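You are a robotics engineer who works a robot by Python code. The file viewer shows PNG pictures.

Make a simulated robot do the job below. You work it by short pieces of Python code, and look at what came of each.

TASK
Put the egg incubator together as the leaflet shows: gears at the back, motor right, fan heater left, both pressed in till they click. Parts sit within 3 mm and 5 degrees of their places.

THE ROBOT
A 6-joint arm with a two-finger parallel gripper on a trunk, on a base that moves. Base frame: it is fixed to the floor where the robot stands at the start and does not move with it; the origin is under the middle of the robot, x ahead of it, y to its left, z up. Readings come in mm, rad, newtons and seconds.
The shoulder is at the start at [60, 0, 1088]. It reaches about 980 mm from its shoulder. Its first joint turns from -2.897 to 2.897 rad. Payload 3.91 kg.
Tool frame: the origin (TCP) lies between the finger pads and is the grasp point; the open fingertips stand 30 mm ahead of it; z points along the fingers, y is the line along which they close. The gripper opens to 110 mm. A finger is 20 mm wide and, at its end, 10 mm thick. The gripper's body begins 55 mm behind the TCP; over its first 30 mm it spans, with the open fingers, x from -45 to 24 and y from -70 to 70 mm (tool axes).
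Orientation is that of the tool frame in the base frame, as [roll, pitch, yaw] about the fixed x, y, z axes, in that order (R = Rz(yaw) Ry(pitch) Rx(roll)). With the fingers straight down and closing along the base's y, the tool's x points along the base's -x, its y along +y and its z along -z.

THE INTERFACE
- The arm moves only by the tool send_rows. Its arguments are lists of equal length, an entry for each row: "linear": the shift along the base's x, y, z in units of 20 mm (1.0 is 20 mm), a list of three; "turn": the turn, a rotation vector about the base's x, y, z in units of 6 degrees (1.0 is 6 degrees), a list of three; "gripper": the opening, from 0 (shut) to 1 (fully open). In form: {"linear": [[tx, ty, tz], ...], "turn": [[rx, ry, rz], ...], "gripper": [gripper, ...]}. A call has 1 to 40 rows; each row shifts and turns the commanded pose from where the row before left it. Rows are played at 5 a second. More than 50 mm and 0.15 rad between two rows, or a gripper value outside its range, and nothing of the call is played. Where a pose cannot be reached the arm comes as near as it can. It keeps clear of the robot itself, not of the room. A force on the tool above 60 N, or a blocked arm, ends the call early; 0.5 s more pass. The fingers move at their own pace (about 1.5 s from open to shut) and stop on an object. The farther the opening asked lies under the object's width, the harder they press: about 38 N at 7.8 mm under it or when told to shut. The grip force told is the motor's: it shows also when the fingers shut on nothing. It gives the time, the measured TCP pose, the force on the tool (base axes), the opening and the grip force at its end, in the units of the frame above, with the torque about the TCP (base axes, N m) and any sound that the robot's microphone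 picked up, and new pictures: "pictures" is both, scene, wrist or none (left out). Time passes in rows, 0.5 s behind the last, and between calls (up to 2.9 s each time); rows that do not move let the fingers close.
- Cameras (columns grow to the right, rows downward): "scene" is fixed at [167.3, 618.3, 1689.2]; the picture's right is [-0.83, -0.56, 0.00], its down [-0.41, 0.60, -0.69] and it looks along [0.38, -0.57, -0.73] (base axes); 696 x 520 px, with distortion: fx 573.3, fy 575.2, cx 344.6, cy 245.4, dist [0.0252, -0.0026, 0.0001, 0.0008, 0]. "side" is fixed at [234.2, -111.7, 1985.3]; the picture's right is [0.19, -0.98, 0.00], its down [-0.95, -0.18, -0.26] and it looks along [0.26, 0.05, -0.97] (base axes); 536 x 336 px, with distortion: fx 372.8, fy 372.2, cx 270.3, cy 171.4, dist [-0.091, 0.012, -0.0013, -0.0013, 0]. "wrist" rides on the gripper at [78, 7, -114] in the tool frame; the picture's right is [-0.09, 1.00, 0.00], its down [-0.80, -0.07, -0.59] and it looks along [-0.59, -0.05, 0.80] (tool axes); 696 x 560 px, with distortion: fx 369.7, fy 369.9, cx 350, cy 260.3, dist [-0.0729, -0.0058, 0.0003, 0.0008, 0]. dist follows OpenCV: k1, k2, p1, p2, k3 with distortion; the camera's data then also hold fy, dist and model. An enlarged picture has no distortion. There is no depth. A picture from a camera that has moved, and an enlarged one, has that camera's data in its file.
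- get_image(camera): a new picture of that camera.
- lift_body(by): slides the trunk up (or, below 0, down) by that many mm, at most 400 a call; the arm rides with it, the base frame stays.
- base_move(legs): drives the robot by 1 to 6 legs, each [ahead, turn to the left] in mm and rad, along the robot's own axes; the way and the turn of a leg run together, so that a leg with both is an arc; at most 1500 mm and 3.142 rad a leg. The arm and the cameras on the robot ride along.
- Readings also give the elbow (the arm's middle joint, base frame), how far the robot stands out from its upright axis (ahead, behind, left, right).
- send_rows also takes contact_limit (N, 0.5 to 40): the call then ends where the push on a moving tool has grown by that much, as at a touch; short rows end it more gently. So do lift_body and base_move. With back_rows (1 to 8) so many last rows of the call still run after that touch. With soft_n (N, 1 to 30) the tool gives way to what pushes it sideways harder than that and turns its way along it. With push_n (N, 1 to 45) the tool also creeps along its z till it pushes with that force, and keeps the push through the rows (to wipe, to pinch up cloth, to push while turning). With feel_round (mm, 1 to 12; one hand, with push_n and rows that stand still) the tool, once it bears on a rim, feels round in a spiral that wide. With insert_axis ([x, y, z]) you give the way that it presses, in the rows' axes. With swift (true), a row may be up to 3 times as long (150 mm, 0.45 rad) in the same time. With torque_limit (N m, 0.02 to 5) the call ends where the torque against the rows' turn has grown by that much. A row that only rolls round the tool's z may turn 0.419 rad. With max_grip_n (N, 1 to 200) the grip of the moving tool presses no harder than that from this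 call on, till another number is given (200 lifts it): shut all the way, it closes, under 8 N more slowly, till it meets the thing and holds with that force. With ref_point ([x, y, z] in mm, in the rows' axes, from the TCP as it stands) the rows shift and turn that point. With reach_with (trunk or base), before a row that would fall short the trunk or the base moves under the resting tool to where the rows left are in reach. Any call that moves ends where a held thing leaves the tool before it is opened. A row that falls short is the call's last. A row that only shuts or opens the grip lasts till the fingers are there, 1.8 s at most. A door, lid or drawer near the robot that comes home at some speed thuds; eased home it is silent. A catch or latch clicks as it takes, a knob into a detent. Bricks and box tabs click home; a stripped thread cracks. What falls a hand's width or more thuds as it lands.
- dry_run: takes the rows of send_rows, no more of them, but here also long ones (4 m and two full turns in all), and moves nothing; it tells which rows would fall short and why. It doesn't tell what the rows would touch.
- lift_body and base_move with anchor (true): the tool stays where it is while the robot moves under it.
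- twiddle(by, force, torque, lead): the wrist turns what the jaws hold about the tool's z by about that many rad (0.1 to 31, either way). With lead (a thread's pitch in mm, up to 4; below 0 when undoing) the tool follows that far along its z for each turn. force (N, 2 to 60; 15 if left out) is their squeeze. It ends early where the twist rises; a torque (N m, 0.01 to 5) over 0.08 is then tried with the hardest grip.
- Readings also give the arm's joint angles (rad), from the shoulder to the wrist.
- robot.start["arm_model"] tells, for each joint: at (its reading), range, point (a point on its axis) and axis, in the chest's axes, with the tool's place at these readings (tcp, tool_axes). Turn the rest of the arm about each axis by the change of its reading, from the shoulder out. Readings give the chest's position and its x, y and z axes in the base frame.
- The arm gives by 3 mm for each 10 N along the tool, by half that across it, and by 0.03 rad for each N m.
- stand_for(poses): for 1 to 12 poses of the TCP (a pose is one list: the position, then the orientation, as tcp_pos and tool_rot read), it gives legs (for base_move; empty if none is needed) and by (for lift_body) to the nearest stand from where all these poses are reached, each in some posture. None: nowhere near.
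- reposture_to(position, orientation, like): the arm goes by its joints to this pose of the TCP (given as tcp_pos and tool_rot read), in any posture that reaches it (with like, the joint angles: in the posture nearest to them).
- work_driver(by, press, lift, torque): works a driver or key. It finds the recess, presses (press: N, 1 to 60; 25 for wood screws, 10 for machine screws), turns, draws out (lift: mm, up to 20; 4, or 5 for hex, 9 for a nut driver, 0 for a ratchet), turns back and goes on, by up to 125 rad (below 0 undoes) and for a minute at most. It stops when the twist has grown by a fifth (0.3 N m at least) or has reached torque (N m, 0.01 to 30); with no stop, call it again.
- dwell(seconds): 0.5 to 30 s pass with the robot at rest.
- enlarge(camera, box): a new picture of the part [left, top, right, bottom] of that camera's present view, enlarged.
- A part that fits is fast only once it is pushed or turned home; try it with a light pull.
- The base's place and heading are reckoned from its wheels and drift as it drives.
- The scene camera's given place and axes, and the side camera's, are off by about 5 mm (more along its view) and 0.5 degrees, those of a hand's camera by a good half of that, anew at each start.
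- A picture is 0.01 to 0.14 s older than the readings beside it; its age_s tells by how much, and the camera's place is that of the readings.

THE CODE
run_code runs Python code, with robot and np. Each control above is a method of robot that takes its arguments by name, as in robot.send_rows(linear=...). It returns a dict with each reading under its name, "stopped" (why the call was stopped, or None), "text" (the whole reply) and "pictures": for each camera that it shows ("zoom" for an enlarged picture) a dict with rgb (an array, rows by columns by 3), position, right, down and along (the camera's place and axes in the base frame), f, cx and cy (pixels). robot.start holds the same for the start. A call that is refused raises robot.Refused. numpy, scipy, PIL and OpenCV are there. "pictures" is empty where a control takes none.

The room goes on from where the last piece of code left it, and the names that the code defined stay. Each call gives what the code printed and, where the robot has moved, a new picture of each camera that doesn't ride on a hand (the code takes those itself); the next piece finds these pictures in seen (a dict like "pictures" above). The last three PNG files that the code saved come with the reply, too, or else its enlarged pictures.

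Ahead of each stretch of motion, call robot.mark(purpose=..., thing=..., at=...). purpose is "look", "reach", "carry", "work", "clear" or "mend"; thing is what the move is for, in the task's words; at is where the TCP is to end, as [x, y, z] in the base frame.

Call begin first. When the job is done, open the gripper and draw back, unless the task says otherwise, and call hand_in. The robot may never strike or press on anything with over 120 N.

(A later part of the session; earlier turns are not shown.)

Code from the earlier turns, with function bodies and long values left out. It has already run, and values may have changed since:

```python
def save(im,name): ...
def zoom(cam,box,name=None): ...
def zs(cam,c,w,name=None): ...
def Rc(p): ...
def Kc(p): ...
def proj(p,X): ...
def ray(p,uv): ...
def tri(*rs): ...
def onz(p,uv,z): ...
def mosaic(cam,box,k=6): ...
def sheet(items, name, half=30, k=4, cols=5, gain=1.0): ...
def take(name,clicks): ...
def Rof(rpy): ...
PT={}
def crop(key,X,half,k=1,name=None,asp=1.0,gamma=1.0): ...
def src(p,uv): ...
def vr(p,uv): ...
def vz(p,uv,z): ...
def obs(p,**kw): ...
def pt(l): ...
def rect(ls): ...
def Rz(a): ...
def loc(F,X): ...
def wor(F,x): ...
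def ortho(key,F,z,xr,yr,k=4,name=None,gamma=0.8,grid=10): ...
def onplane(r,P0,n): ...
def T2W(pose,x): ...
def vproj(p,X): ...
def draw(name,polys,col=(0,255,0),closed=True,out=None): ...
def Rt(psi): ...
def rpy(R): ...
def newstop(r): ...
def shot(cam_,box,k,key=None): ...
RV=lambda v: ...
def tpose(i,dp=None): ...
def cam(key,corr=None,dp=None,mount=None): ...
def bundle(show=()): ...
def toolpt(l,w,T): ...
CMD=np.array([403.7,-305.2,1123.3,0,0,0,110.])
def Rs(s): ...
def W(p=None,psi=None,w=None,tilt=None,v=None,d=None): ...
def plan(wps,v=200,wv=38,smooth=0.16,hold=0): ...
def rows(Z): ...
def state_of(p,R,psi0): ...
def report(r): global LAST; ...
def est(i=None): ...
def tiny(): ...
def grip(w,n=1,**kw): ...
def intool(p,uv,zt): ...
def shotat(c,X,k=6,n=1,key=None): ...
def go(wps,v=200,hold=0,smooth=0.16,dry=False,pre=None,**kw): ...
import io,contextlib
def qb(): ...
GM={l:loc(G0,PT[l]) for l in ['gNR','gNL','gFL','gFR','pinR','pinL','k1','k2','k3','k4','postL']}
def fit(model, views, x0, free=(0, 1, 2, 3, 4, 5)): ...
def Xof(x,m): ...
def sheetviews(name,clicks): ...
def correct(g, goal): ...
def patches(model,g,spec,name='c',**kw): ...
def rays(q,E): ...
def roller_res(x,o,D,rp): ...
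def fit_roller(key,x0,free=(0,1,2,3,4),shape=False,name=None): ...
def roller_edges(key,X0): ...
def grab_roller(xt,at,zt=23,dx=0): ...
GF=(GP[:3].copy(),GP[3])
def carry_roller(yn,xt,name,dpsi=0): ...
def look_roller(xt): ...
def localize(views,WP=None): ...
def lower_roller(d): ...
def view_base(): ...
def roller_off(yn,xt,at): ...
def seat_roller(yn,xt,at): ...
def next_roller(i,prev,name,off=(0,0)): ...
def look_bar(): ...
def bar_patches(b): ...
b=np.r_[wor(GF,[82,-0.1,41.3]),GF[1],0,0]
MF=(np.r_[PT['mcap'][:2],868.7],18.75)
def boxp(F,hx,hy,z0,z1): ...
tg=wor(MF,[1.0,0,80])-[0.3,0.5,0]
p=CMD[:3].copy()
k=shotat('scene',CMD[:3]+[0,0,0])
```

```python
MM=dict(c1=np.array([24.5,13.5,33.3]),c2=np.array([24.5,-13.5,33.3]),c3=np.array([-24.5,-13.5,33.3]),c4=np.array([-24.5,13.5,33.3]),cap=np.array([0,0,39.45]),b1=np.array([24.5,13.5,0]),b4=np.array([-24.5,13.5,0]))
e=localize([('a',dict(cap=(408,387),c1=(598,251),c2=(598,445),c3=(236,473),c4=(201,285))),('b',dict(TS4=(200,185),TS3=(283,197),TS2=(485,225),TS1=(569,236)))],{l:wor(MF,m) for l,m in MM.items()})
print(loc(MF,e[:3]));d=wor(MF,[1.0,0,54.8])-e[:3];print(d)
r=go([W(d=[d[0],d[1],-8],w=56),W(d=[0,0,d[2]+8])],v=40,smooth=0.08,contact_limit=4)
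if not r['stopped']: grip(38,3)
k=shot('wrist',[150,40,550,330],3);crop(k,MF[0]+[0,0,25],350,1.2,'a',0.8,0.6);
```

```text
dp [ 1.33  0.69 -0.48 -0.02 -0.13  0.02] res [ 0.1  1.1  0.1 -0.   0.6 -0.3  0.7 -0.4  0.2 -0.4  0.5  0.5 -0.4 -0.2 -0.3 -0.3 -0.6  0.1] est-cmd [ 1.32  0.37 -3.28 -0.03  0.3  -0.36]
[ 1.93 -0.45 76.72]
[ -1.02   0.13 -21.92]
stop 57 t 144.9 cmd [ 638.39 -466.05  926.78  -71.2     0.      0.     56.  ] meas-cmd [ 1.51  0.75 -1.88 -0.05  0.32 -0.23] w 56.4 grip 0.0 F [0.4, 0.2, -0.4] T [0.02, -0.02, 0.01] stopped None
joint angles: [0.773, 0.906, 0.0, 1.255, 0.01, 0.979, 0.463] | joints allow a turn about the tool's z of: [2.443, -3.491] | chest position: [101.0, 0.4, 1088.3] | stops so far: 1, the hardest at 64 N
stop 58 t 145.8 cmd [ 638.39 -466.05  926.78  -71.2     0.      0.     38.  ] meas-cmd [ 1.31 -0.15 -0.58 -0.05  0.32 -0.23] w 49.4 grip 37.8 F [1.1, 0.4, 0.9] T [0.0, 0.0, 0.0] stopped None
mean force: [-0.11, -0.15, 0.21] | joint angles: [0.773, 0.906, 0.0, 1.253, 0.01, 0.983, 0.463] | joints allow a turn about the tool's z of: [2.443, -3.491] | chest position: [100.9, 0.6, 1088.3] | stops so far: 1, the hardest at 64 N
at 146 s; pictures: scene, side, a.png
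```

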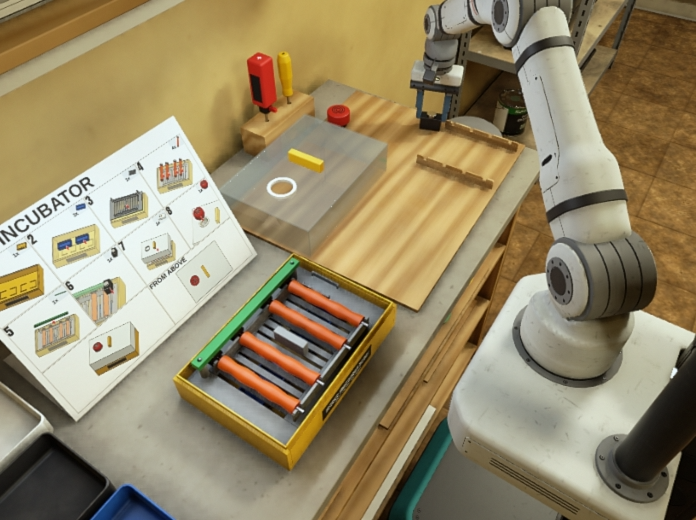

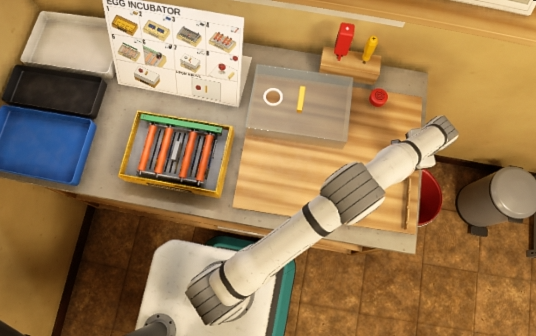

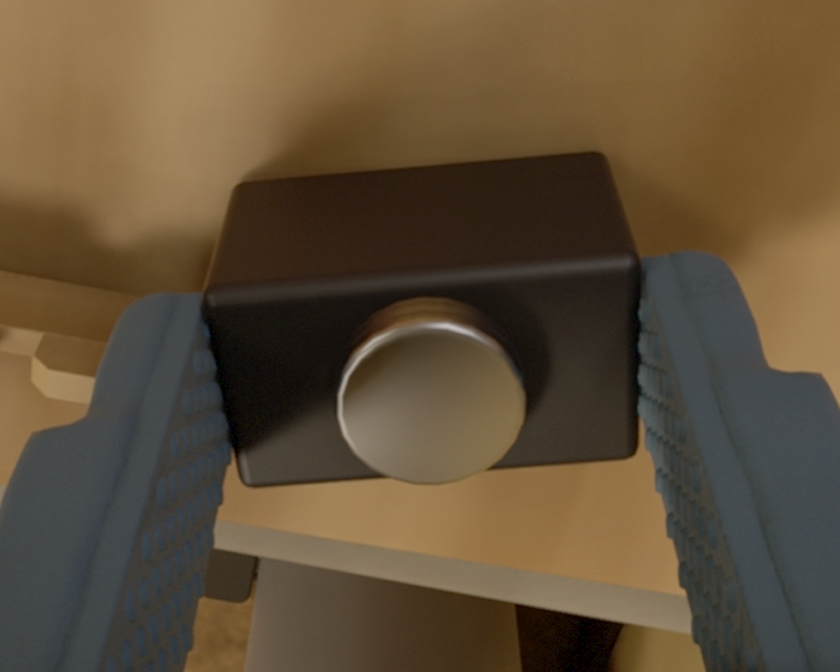

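```python
m=fit(MM,[('a',dict(cap=(432,404),c1=(642,254),c2=(637,459),c3=(241,489),c4=(201,290),b1=(604,150),b4=(235,182)))],np.r_[MF[0],18.75,0,0],free=(0,1,2,3))
P,R=tpose(58);mt=(m[:3]-P)@R;print(mt)
CMD[2]-=1.5
SK=wor(GF,[29.97,-126.07,0]);tg=SK-Rt(-89.46)@[0,0,55.5]-[0.5,0.3,0];p=CMD[:3].copy()
robot.mark(purpose='carry',thing='motor',at=tg.tolist())
go([W(d=[0,0,50],v=100),W([p[0]-10,p[1]+40,1025]),W([tg[0]+2,tg[1]-30,1028],psi=-89.46,v=220),W([tg[0],tg[1],1008],v=120),W(tg+[0,0,17],v=55)],hold=1)
k=shot('wrist',[150,0,550,330],3);crop(k,SK+[0,8,25],350,1.5,'a',0.8,0.6)
k=shotat('scene',SK+[0,0,50],n=1.3);crop(k,SK+[0,0,60],200,2.5,'b',1,0.6)
k=shotat('side',SK+[0,0,20]);crop(k,SK+[0,0,20],100,4,'c',1,0.6)
for n in 'abc': draw(n,[[wor(GF,GM['k%d'%i])] for i in (1,2,3,4)])
```

```text
fit [ 640.06 -466.77  869.06   18.8     0.      0.  ] res [-0.8  0.6 -0.8  0.4  0.2  0.1  0.4 -0.2  0.5  0.3  0.5 -0.9 -0.1 -1. ]
[-0.88 -0.16 57.14]
stop 59 t 150.9 cmd [559.51 106.92 971.44 -89.46   0.     0.    38.  ] meas-cmd [ 0.59  0.08  1.56  0.27  0.   -0.32] w 49.4 grip 38.0 F [0.2, 0.4, -0.9] T [-0.04, -0.01, -0.03] stopped None
joint angles: [-0.264, 0.325, 0.0, 2.19, -0.002, 0.623, 1.82] | joints allow a turn about the tool's z of: [1.047, -4.712] | chest position: [100.8, 0.7, 1088.3] | stops so far: 1, the hardest at 64 N
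at 151 s; pictures: scene, side, a.png, b.png, c.png
```

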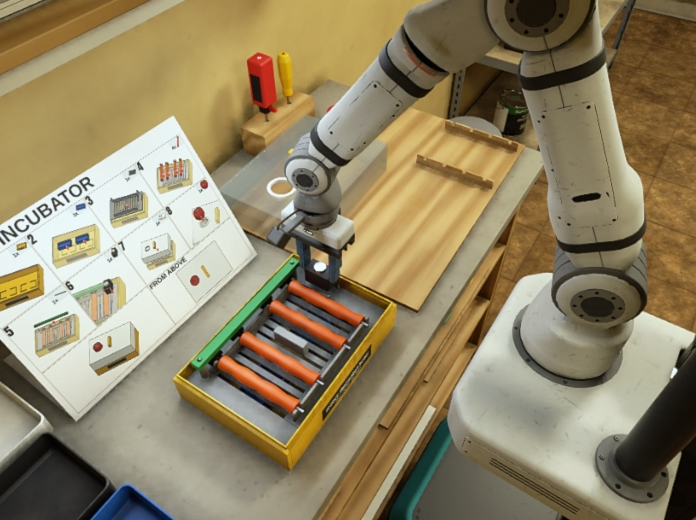

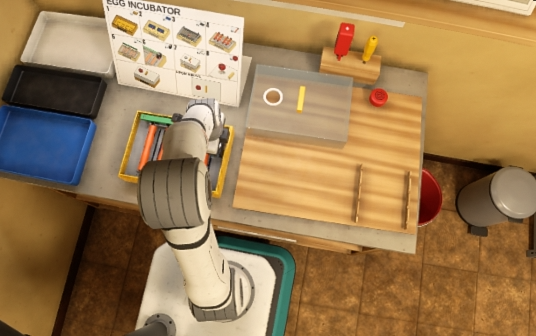

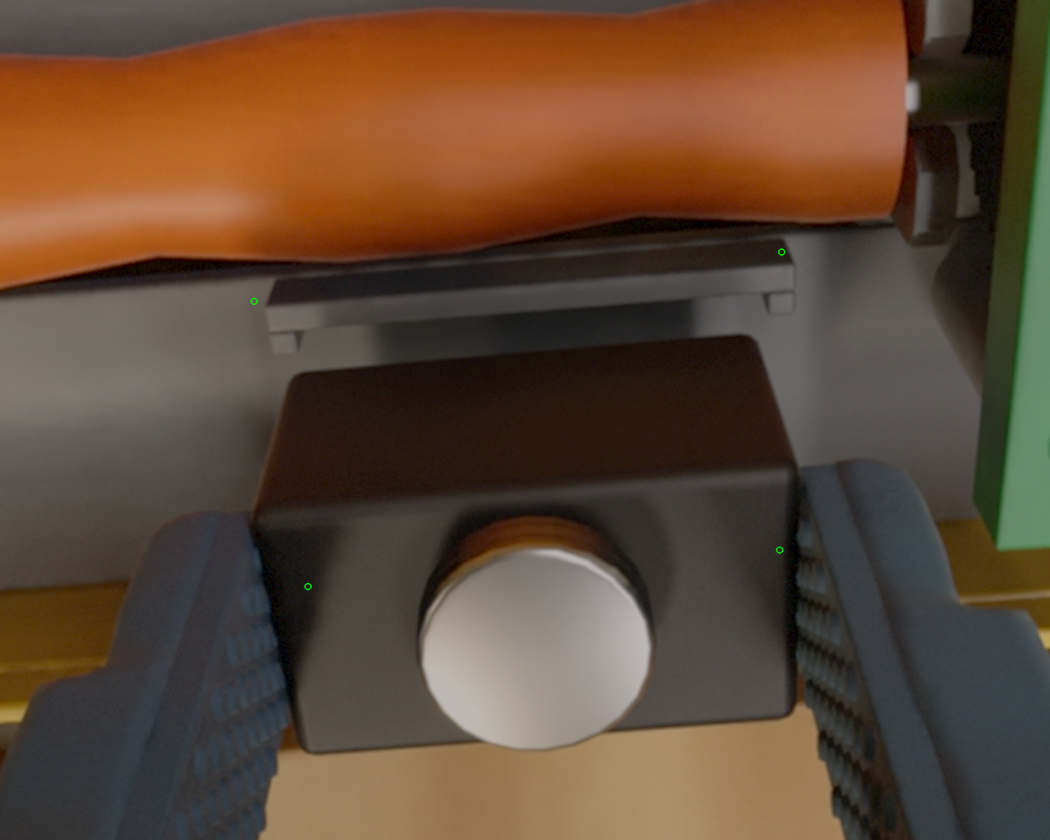

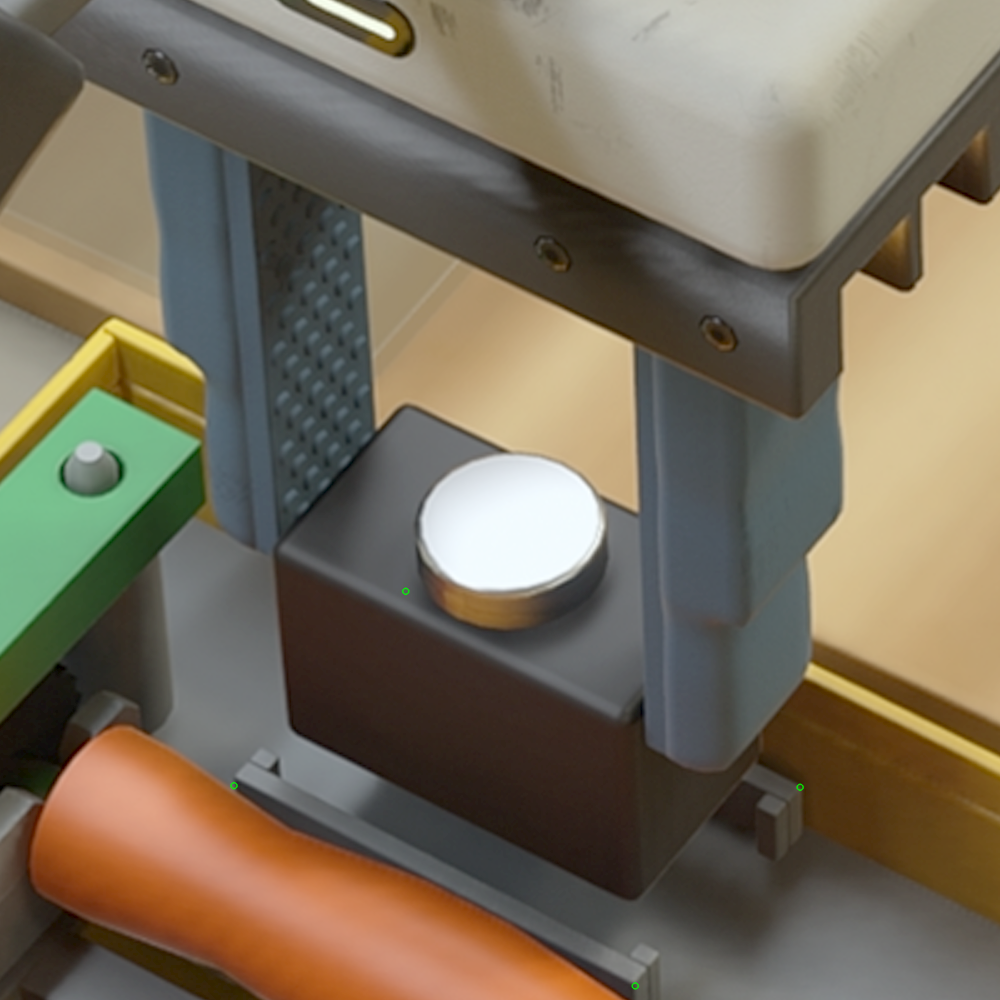

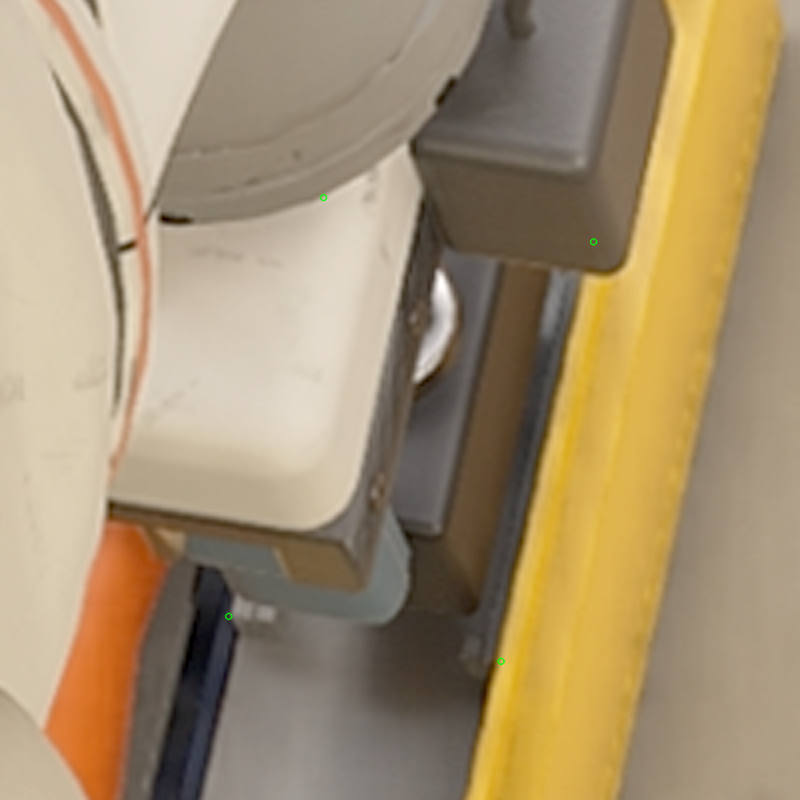

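```python
print(loc(GF,tri(vr('b',(637,981)),vr('c',(232,613)))[0]))
zk=GF[0][2]+9.9
WK=dict(k3=vz('b',(235,777),zk),k2=vz('b',(637,981),zk),k1=vz('b',(801,785),zk));print({l:loc(GF,X) for l,X in WK.items()})
e=localize([('a',dict(k2=(266,312),k3=(796,262))),('b',dict(TS3=(159,66),TS2=(552,254),TS1=(718,333)))],WK)
m=fit(MM,[('a',dict(cap=(537,649),c1=(801,464),c2=(795,717),c3=(301,756),c4=(251,509),b1=(754,333),b4=(292,373))),('b',dict(cap=(513,522),c1=(274,546),c2=(405,401),c4=(625,723),b4=(633,903),b1=(290,729)))],np.r_[SK+[0,0,17],0.54,0,0])
print('motor in grid',loc(GF,m[:3]),'socket',loc(GF,(WK['k1']+WK['k3'])/2))
print('inner',[loc(GF,vz('a',uv,zk)) for uv in [(294,331),(766,293)]])
print('motor foot',[loc(GF,Xof(m,MM[l])) for l in ['b4','b1']]);tiny()
```

```text
[   1.66 -109.24    9.68]
{'k3': array([  58.24, -108.66,    9.9 ]), 'k2': array([   1.37, -109.1 ,    9.9 ]), 'k1': array([   1.52, -143.65,    9.9 ])}
dp [-1.22  0.58 -0.12 -0.01  0.05  0.01] res [-0.2 -0.6 -0.7  0.5  0.3  0.1 -0.  -0.1 -0.3  0. ] est-cmd [-0.64  0.66  1.44  0.28 -0.01 -0.27]
fit [558.92 106.31 915.78   0.71  -0.65   0.18] res [-0.2  1.2 -0.7  0.4  0.1  1.3 -0.   0.4  0.4  0.   0.3  0.1  0.1 -0.3 -1.   0.2 -1.7  0.5  0.1 -1.5 -0.1  0.2  1.1  1.8 -0.3  1.1]
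motor in grid [  28.87 -126.97   16.84] socket [  29.88 -126.16    9.9 ]
inner [array([   4.08, -111.62,    9.9 ]), array([  55.28, -111.61,    9.9 ])]
motor foot [array([   4.33, -113.55,   16.77]), array([  53.33, -113.4 ,   16.61])]
at 151 s; pictures: n.png
```

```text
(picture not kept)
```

```python
P,R=tpose(59);mt=(m[:3]-P)@R;mR=R.T@RV([m[4],m[5],0])@Rz(m[3])
r=go([W(d=[0.85,0.75,-3],v=8),W(d=[0,0,-2.2],v=8)],smooth=0.08,contact_limit=3)
def look_socket():
    k=shot('wrist',[150,0,550,330],3);crop(k,SK+[0,12,12],230,2.2,'a',0.45,0.55)
    k=shotat('scene',SK+[0,0,50],n=1.3);crop(k,SK+[0,0,55],190,2.2,'b',1,0.6)
look_socket()
```

```text
stop 60 t 152.2 cmd [560.36 107.67 966.24 -89.46   0.     0.    38.  ] meas-cmd [-0.46 -0.57  1.06  0.27  0.   -0.21] w 49.4 grip 38.3 F [-0.1, 0.3, 0.0] T [-0.07, 0.02, -0.01] stopped None
joint angles: [-0.265, 0.339, 0.0, 2.189, -0.002, 0.611, 1.82] | joints allow a turn about the tool's z of: [1.047, -4.712] | chest position: [101.0, 0.6, 1088.3] | stops so far: 1, the hardest at 64 N
at 152 s; pictures: scene, side, a.png, b.png
```

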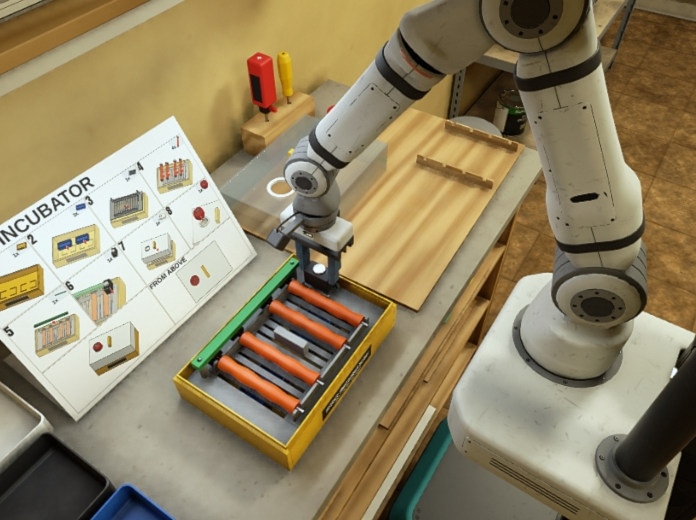

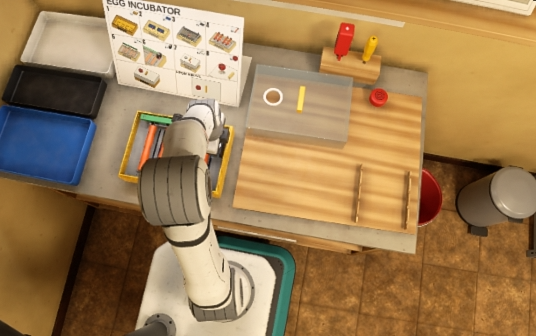

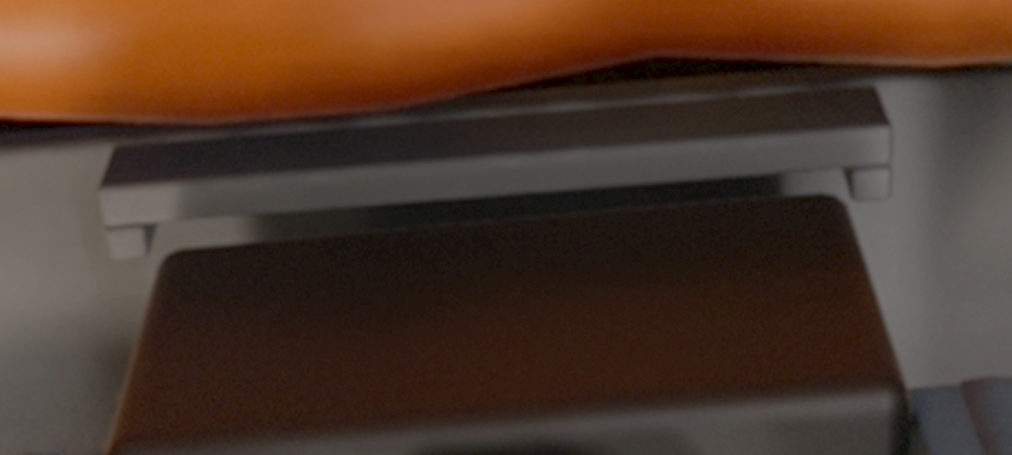

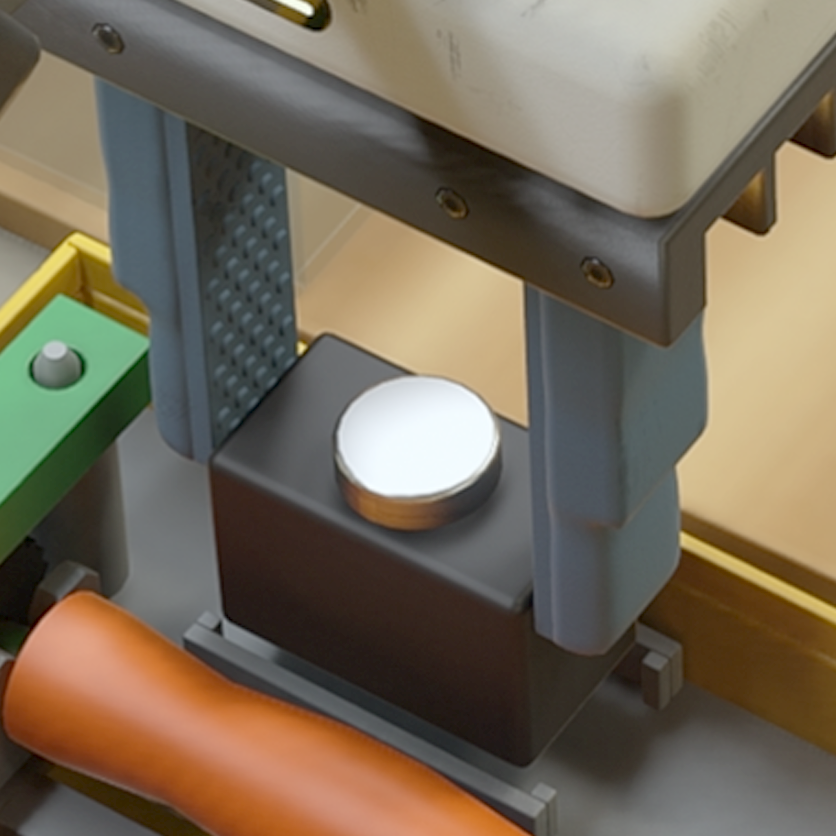

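```python
e=localize([('a',dict(k2=(98,189),k3=(893,124))),('b',dict(TS3=(107,38),TS2=(451,202),TS1=(597,272)))],WK)
P,R=tpose(60);c=loc(GF,P+R@mt);print(c)
m=fit(MM,[('a',dict(b1=(841,193),b4=(165,252))),('b',dict(cap=(418,436),c1=(208,458),c2=(324,331),c4=(516,613),b4=(524,769)))],m,free=(0,1,2,3));c2=loc(GF,m[:3]);print(c2)
d=np.array([29.72,-126.2,0])-(c+c2)/2;print(d);assert np.linalg.norm(d[:2])<1.2
zseat=CMD[2]+d[2]
robot.mark(purpose='work',thing='motor',at=[CMD[0],CMD[1],zseat])
r=go([W(d=[d[0],d[1],-0.7],v=4),W(d=[0,0,d[2]-1.5],v=8)],smooth=0.08,contact_limit=7);print(CMD[2]-zseat)
look_socket()
```

```text
dp [ 0.39  0.84  0.37 -0.02  0.   -0.06] res [ 0.1  0.6 -0.5 -0.8  0.8 -0.3  0.3  0.3 -0.5  0.1] est-cmd [-0.08  0.27  1.43  0.21 -0.01 -0.2 ]
[  30.22 -126.63   11.63]
fit [560.34 106.63 910.47   0.79  -0.65   0.18] res [ 0.5 -0.1  0.1 -0.3 -0.4  0.1 -0.9 -0.   0.3 -2.2  0.6 -0.2  1.4  1.9]
[  30.28 -126.66   11.54]
[ -0.53   0.45 -11.58]
stop 61 t 155.3 cmd [559.83 108.12 957.1  -89.46   0.     0.    38.  ] meas-cmd [ 0.87 -0.52  0.    0.22  0.24 -0.49] w 49.4 grip 38.0 F [-0.8, -0.3, 0.9] T [0.0, -0.05, -0.03] stopped stopped in row 12: the force on the tool changed by as much as was asked; the commanded pose now lies on the row's line, as far along as the tool got
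joint angles: [-0.267, 0.358, 0.0, 2.197, 0.002, 0.578, 1.822] | joints allow a turn about the tool's z of: [1.047, -4.712] | chest position: [100.8, 0.6, 1088.3] | heard: snap | stops so far: 1, the hardest at 64 N | stopped in row 12: the force on the tool changed by as much as was asked; the commanded pose now lies on the row's line, as far along as the tool got
2.4411096611760286
at 155 s; pictures: scene, side, a.png, b.png
```

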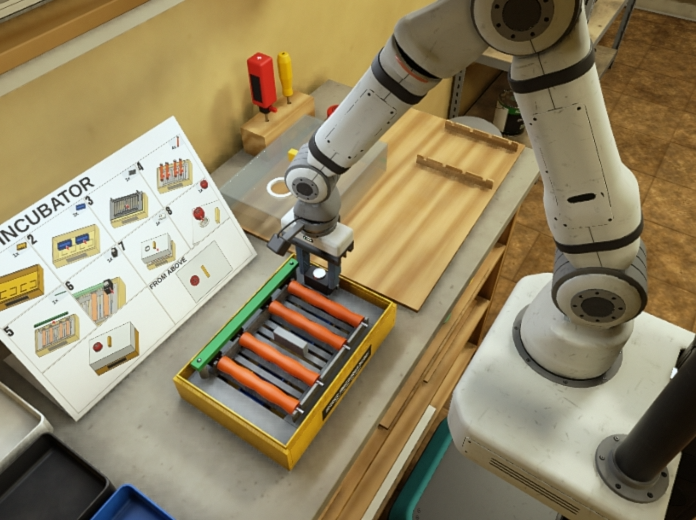

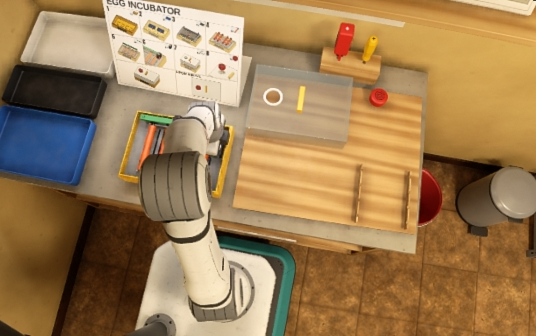

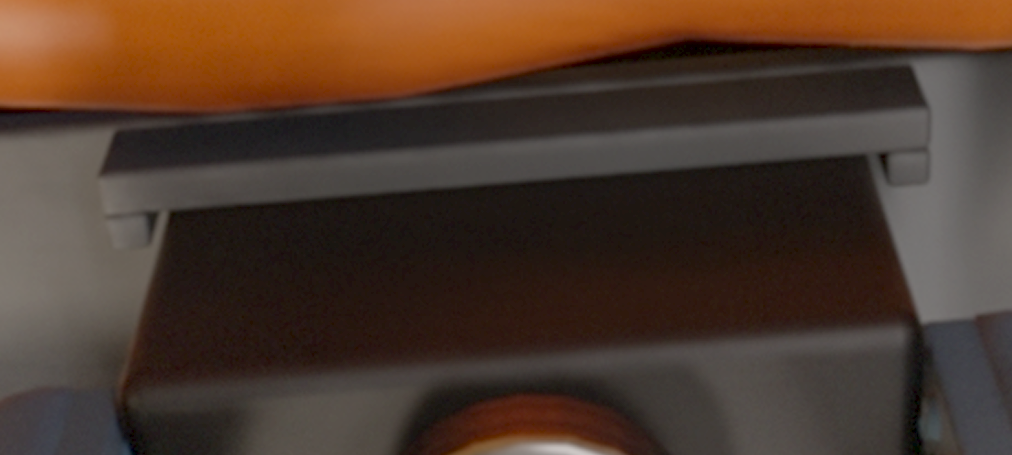

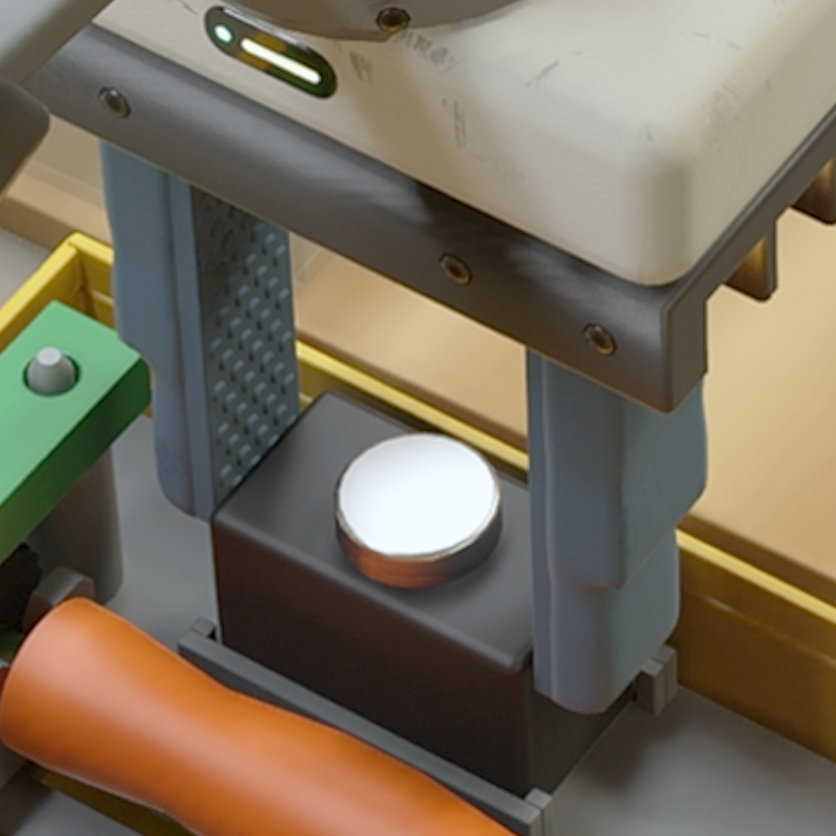

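```python
r=go([W(d=[0,0,1.4],v=4)],smooth=0.05,hold=4)
k=shotat('scene',SK+[0,0,50],n=1.3);crop(k,SK+[0,0,55],190,2.2,'b',1,0.6);
```

```text
stop 62 t 156.8 cmd [559.83 108.12 958.5  -89.46   0.     0.    38.  ] meas-cmd [-0.23 -0.02 -2.3   0.16  0.12 -0.38] w 49.4 grip 38.2 F [0.4, 0.3, -2.4] T [0.0, -0.03, -0.09] stopped None
mean force: [0.19, 0.51, -2.45] | joint angles: [-0.265, 0.356, 0.0, 2.199, 0.002, 0.578, 1.822] | joints allow a turn about the tool's z of: [1.047, -4.712] | chest position: [101.0, 0.7, 1088.3] | stops so far: 1, the hardest at 64 N
at 157 s; pictures: scene, side, b.png
```

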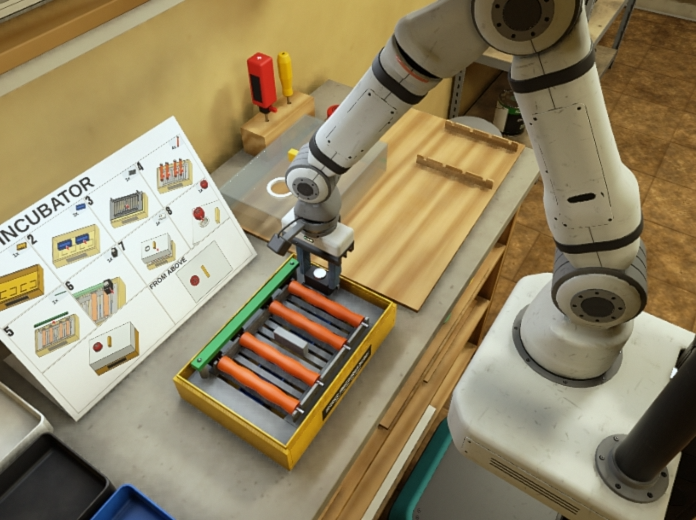

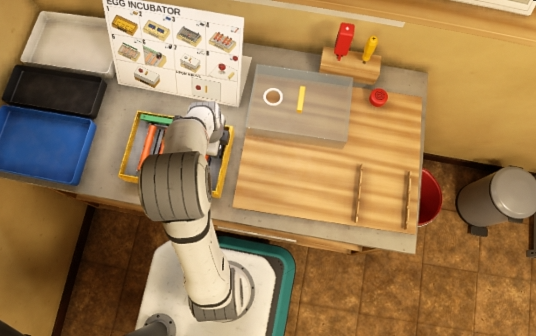

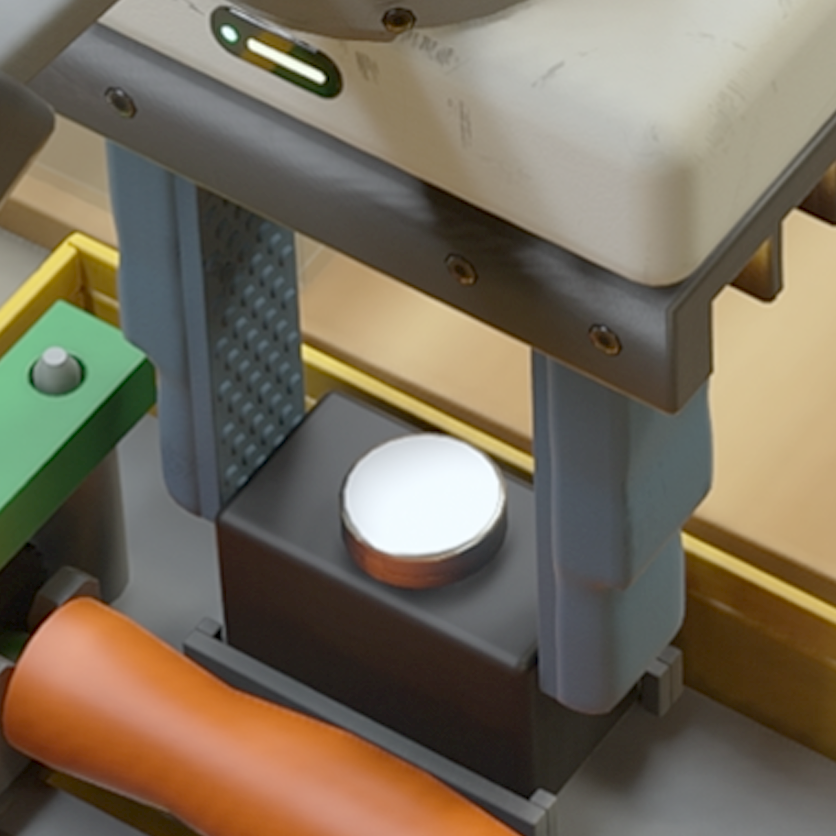

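```python
LC=(PT['D2']+PT['D4'])/2;u=PT['D4']-PT['D3'];LY=np.degrees(np.arctan2(u[1],u[0]))-90;LF=(LC,LY);print(LF,[loc(LF,PT[l]) for l in ['D2','D3','D4','D3b','ring']])
CMD[2]-=0.7;p=CMD[:3].copy();tg=np.r_[LC[:2]-[0.5,0.8],1016]
robot.mark(purpose='clear',thing='motor',at=[p[0],p[1],1010])
grip(58)
robot.mark(purpose='reach',thing='lid',at=[tg[0],tg[1],977])
go([W(d=[0,0,45],v=100),W([p[0]+20,p[1]-25,1035],psi=-82),W([tg[0]-10,tg[1]+12,1045],psi=LY,w=34),W([tg[0],tg[1],1032],v=100),W(tg,v=60)],hold=1)
k=shot('wrist',[0,0,696,330],2);crop(k,CMD[:3]+[0,30,-60],500,1,'a',0.55,0.7)
k=shot('side',[112,105,243,200],6);crop(k,wor(GF,[0,0,10]),375,1.6,'b',0.75,0.75)
k=shot('scene',[170,245,400,470],6);crop(k,wor(GF,[0,0,10]),680,0.9,'c',0.9,0.75)
for j,yn in enumerate([90.5,38.2,-38.2,-90.5]):
    f=io.StringIO()
    with contextlib.redirect_stdout(f): x=fit_roller('si64',np.r_[wor(GF,[-6.2,yn,16]),GF[1],0],free=(0,1,3))[0];x2=fit_roller('sc64',x,free=(0,2,4))[0]
    print(loc(GF,x[:3]),x[3].round(2),loc(GF,x2[:3]),x2[4].round(2))
```

```text
(array([ 747.33, -110.19,  943.29]), np.float64(2.0996783469575746)) [array([ 108.27, -153.02,   -0.13]), array([-108.27, -152.97,    0.08]), array([-108.27,  153.02,    0.13]), array([-107.41, -153.81,  -75.88]), array([ 0.12, 84.98,  6.07])]
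stop 63 t 157.4 cmd [559.83 108.12 957.8  -89.46   0.     0.    58.  ] meas-cmd [-0.03  0.08 -1.7   0.16  0.12 -0.38] w 57.9 grip 0.1 F [-0.6, -0.7, 0.2] T [0.0, 0.01, 0.02] stopped None
mean force: [-0.34, 0.67, -0.91] | joint angles: [-0.265, 0.358, 0.0, 2.199, 0.002, 0.578, 1.822] | joints allow a turn about the tool's z of: [1.047, -4.712] | chest position: [100.8, 0.6, 1088.4] | stops so far: 1, the hardest at 64 N
stop 64 t 161.9 cmd [ 746.83 -110.99 1016.      2.1     0.      0.     34.  ] meas-cmd [-0.43 -0.61  0.5   0.05  0.2   0.12] w 35.6 grip 0.1 F [0.5, 0.9, -0.2] T [0.0, 0.0, -0.01] stopped None
joint angles: [0.188, 0.627, 0.0, 1.52, 0.003, 0.998, -0.232] | joints allow a turn about the tool's z of: [3.142, -2.793] | chest position: [100.8, 0.6, 1088.3] | stops so far: 1, the hardest at 64 N
[-5.9  91.05 16.  ] 0.49 [-6.71 91.05 17.76] 0.05
[-5.29 38.45 16.  ] 0.44 [-6.09 38.46 17.47] 0.15
[ -5.04 -37.43  16.  ] 0.2 [ -5.46 -37.43  17.54] 0.12
[ -5.9  -89.88  16.  ] 0.46 [ -6.57 -89.87  17.24] 0.23
at 162 s; pictures: scene, side, a.png, b.png, c.png
```

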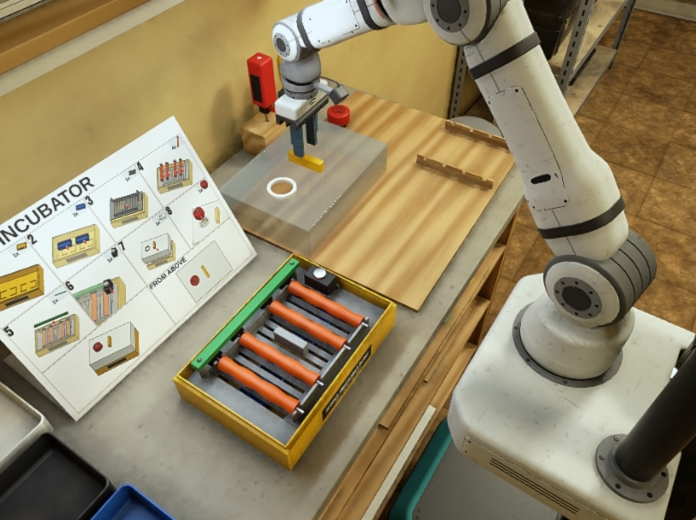

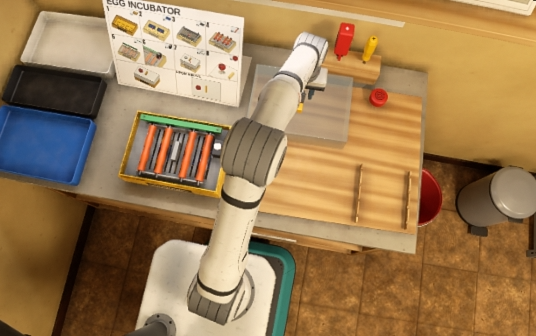

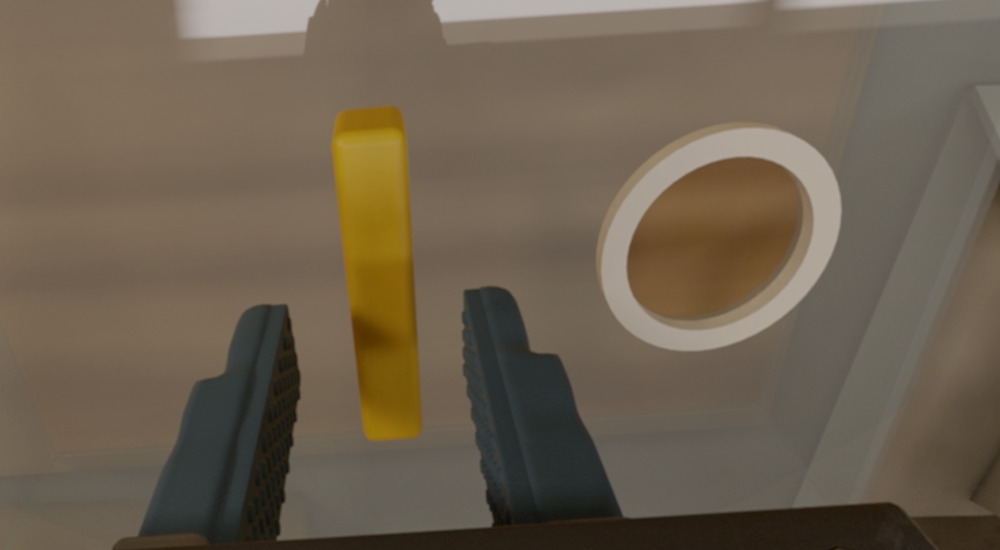

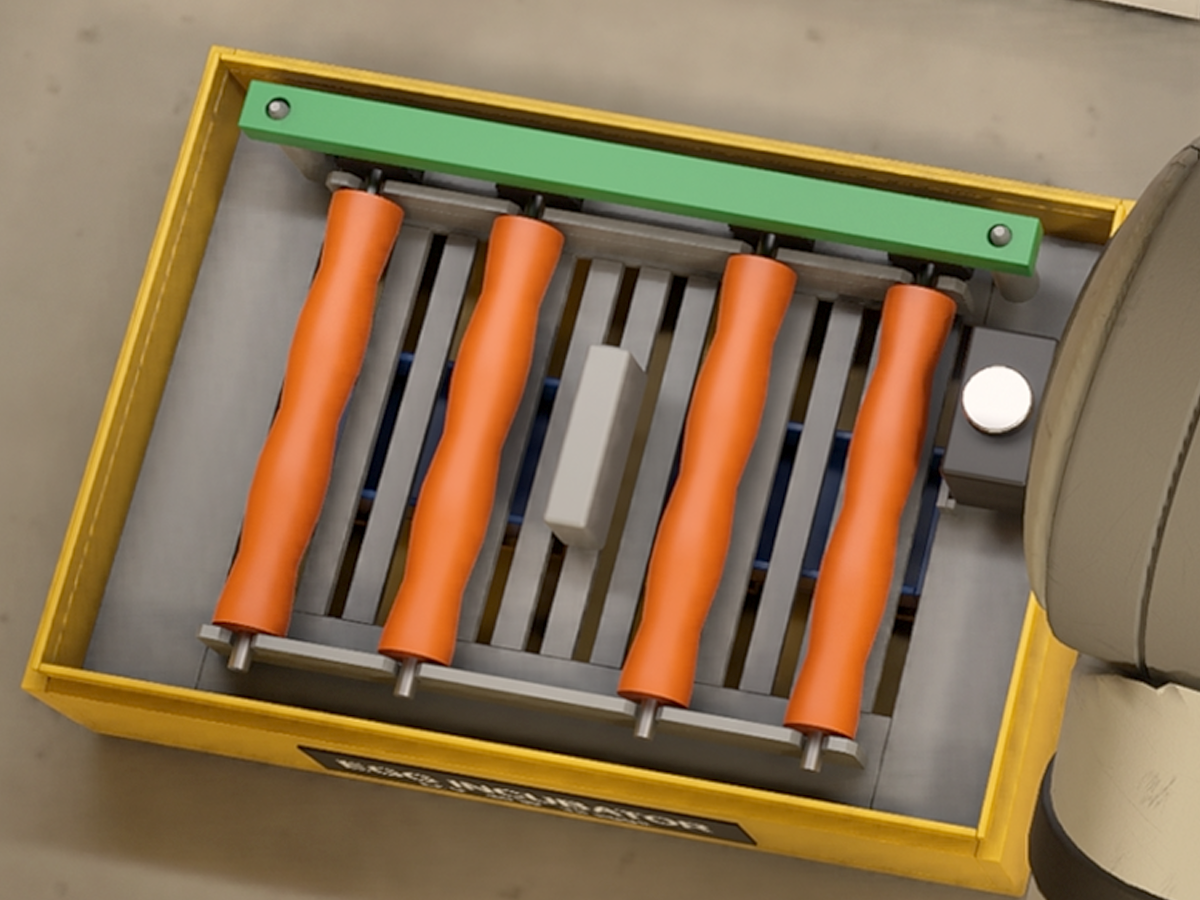

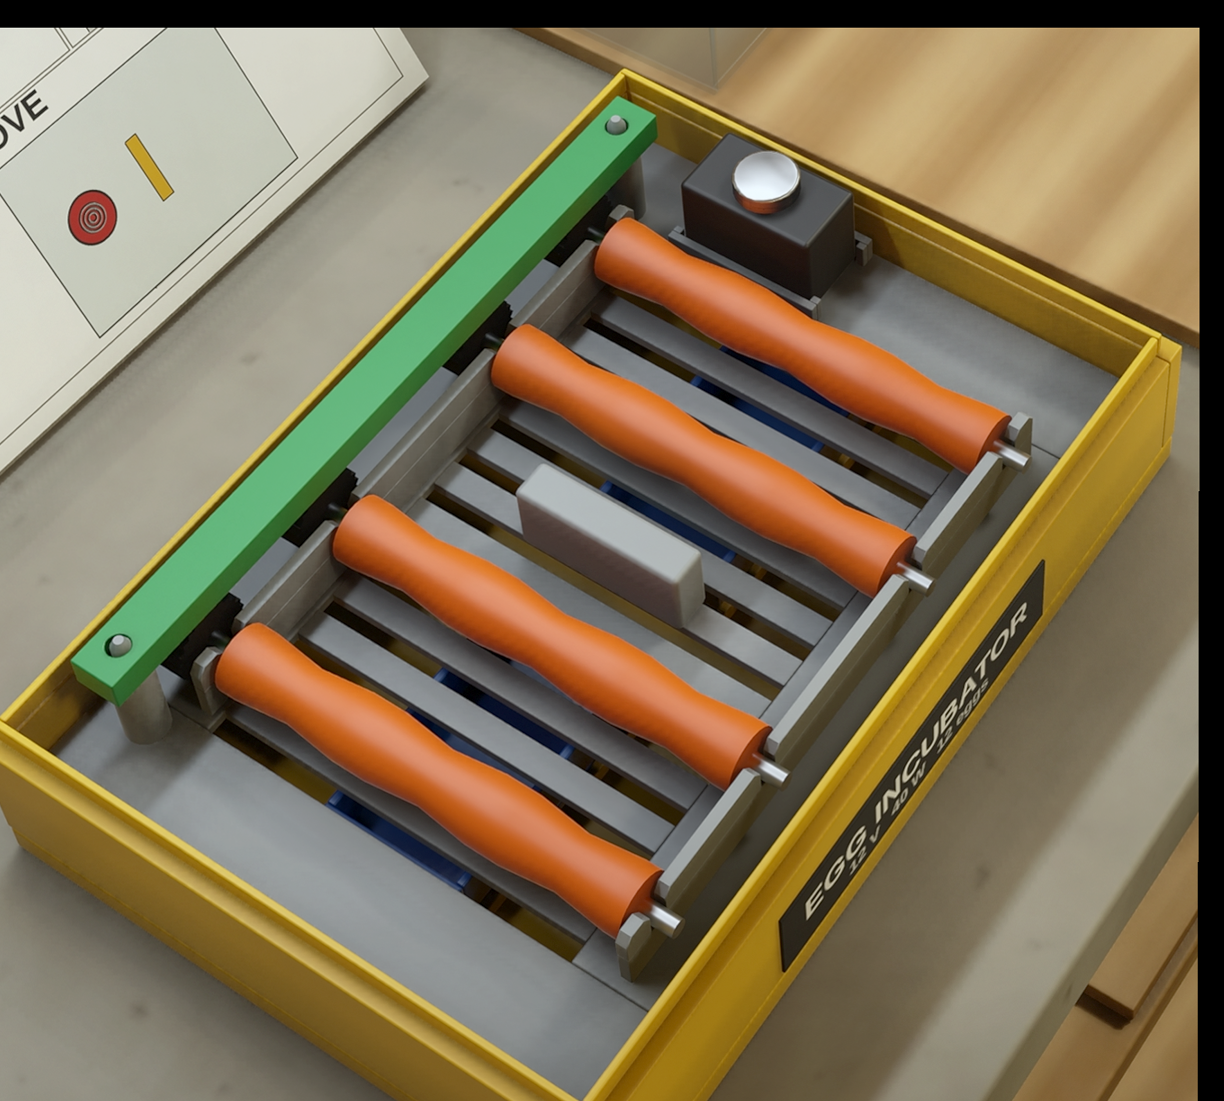

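```python
print('motor cap',loc(GF,tri(vr('b',(998,398)),vr('c',(767,176)))[0]),'pins',loc(GF,tri(vr('b',(276,105)),vr('c',(119,640)))[0]),loc(GF,tri(vr('b',(1000,231)),vr('c',(616,119)))[0]))
P,R=tpose(64);zt=P[2]-967
H=np.mean([intool('a',uv,zt) for uv in [(332,134),(408,127),(423,437),(365,442)]],0);print(H);d=R@(H-[0,0,10]);print(d);assert np.linalg.norm(d[:2])<4
r=go([W(d=[d[0],d[1],-10]),W(d=[0,0,d[2]+10],w=26)],v=60,smooth=0.08,contact_limit=5)
if not r['stopped']: grip(4,3)
k=shot('wrist',[0,0,696,330],2);crop(k,CMD[:3]+[0,30,-20],500,0.8,'a',0.55,0.7);
```

```text
motor cap [  29.64 -126.     39.83] pins [ 82.52 116.01  45.05] [  81.66 -116.     45.01]
[-2.19  1.   49.5 ]
[  2.06   1.22 -39.5 ]
stop 65 t 164.2 cmd [ 748.89 -109.77  976.5     2.1     0.      0.     26.  ] meas-cmd [ 0.21  0.77 -0.8   0.05  0.31  0.24] w 26.5 grip 0.0 F [-1.1, -0.1, -0.5] T [0.01, 0.02, 0.01] stopped None
joint angles: [0.183, 0.681, 0.0, 1.539, 0.005, 0.927, -0.227] | joints allow a turn about the tool's z of: [3.142, -2.793] | chest position: [101.0, 0.6, 1088.3] | stops so far: 1, the hardest at 64 N
stop 66 t 165.4 cmd [ 748.89 -109.77  976.5     2.1     0.      0.      4.  ] meas-cmd [-0.09  0.47  0.9   0.05  0.2   0.24] w 16.0 grip 37.9 F [0.4, -1.1, -0.8] T [-0.01, 0.02, -0.04] stopped None
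mean force: [0.16, -0.67, -0.16] | joint angles: [0.183, 0.681, 0.0, 1.538, 0.003, 0.929, -0.225] | joints allow a turn about the tool's z of: [3.142, -2.793] | chest position: [100.9, 0.5, 1088.3] | stops so far: 1, the hardest at 64 N
at 165 s; pictures: scene, side, a.png
```

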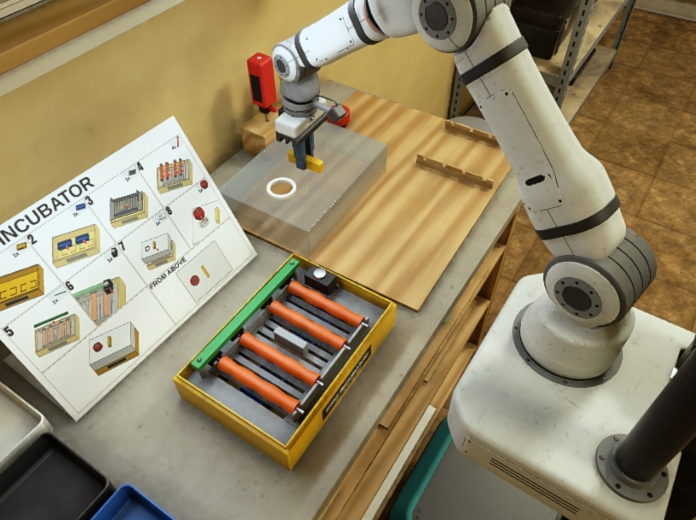

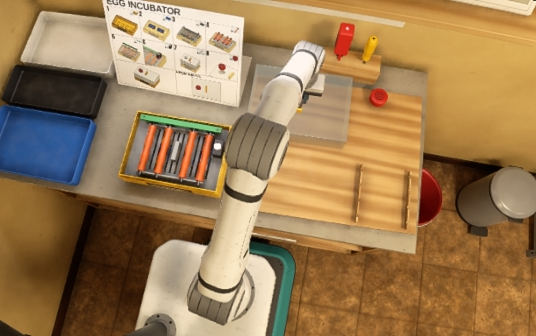

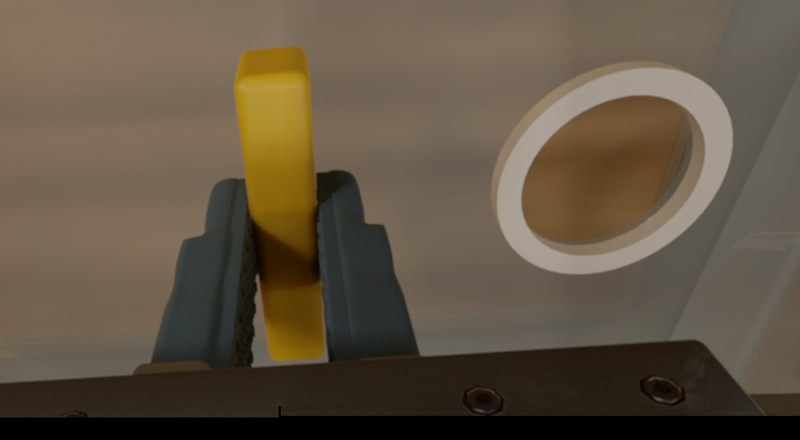

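```python
p=CMD[:3].copy();tg=np.array([530.8,232.3,1043.5])
robot.mark(purpose='carry',thing='lid',at=[tg[0],tg[1],1025])
wps=[W(d=[-3,0,35],v=80),W([680,-105,1065],v=160),W([565,-50,1078],v=170),W([tg[0],tg[1]-30,1078],psi=0.52,v=170),W([tg[0],tg[1],1070],v=80),W(tg,v=40)]
go(wps,dry=True);go(wps,hold=1)
LM=dict(D1=np.array([108,153,0.]),D2=np.array([108,-153,0.]),D3=np.array([-108,-153,0.]),D4=np.array([-108,153,0.]),ring=np.array([0,85,6.]))
for l in ['D1','D2','D3','D4']: LM[l+'b']=LM[l]-[0,0,75]
P,R=tpose(67);e=est();lg=np.r_[P+R@[1,0,33],e[3:]];print(lg)
SPEC=[('scene',['D1','D3','D4','D1b','D3b','D4b']),('side',['D2','D3','D2b','D3b'])]
patches(LM,lg,SPEC,cols=5,half=30)
```

```text
25 every row is in reach
stop 67 t 170.7 cmd [ 530.8   232.3  1043.5     0.52    0.      0.      4.  ] meas-cmd [-1.3  -0.2   1.2   0.14  0.32  0.06] w 16.0 grip 37.8 F [0.4, -0.4, -5.5] T [0.01, -0.03, 0.0] stopped None
joint angles: [-0.56, 0.244, 0.0, 2.054, 0.009, 0.841, 0.543] | joints allow a turn about the tool's z of: [2.443, -3.491] | chest position: [101.0, 0.8, 1088.3] | stops so far: 1, the hardest at 64 N
[ 528.46  232.27 1011.7     0.66    0.32    0.06]
at 171 s; pictures: scene, side, c.png
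```

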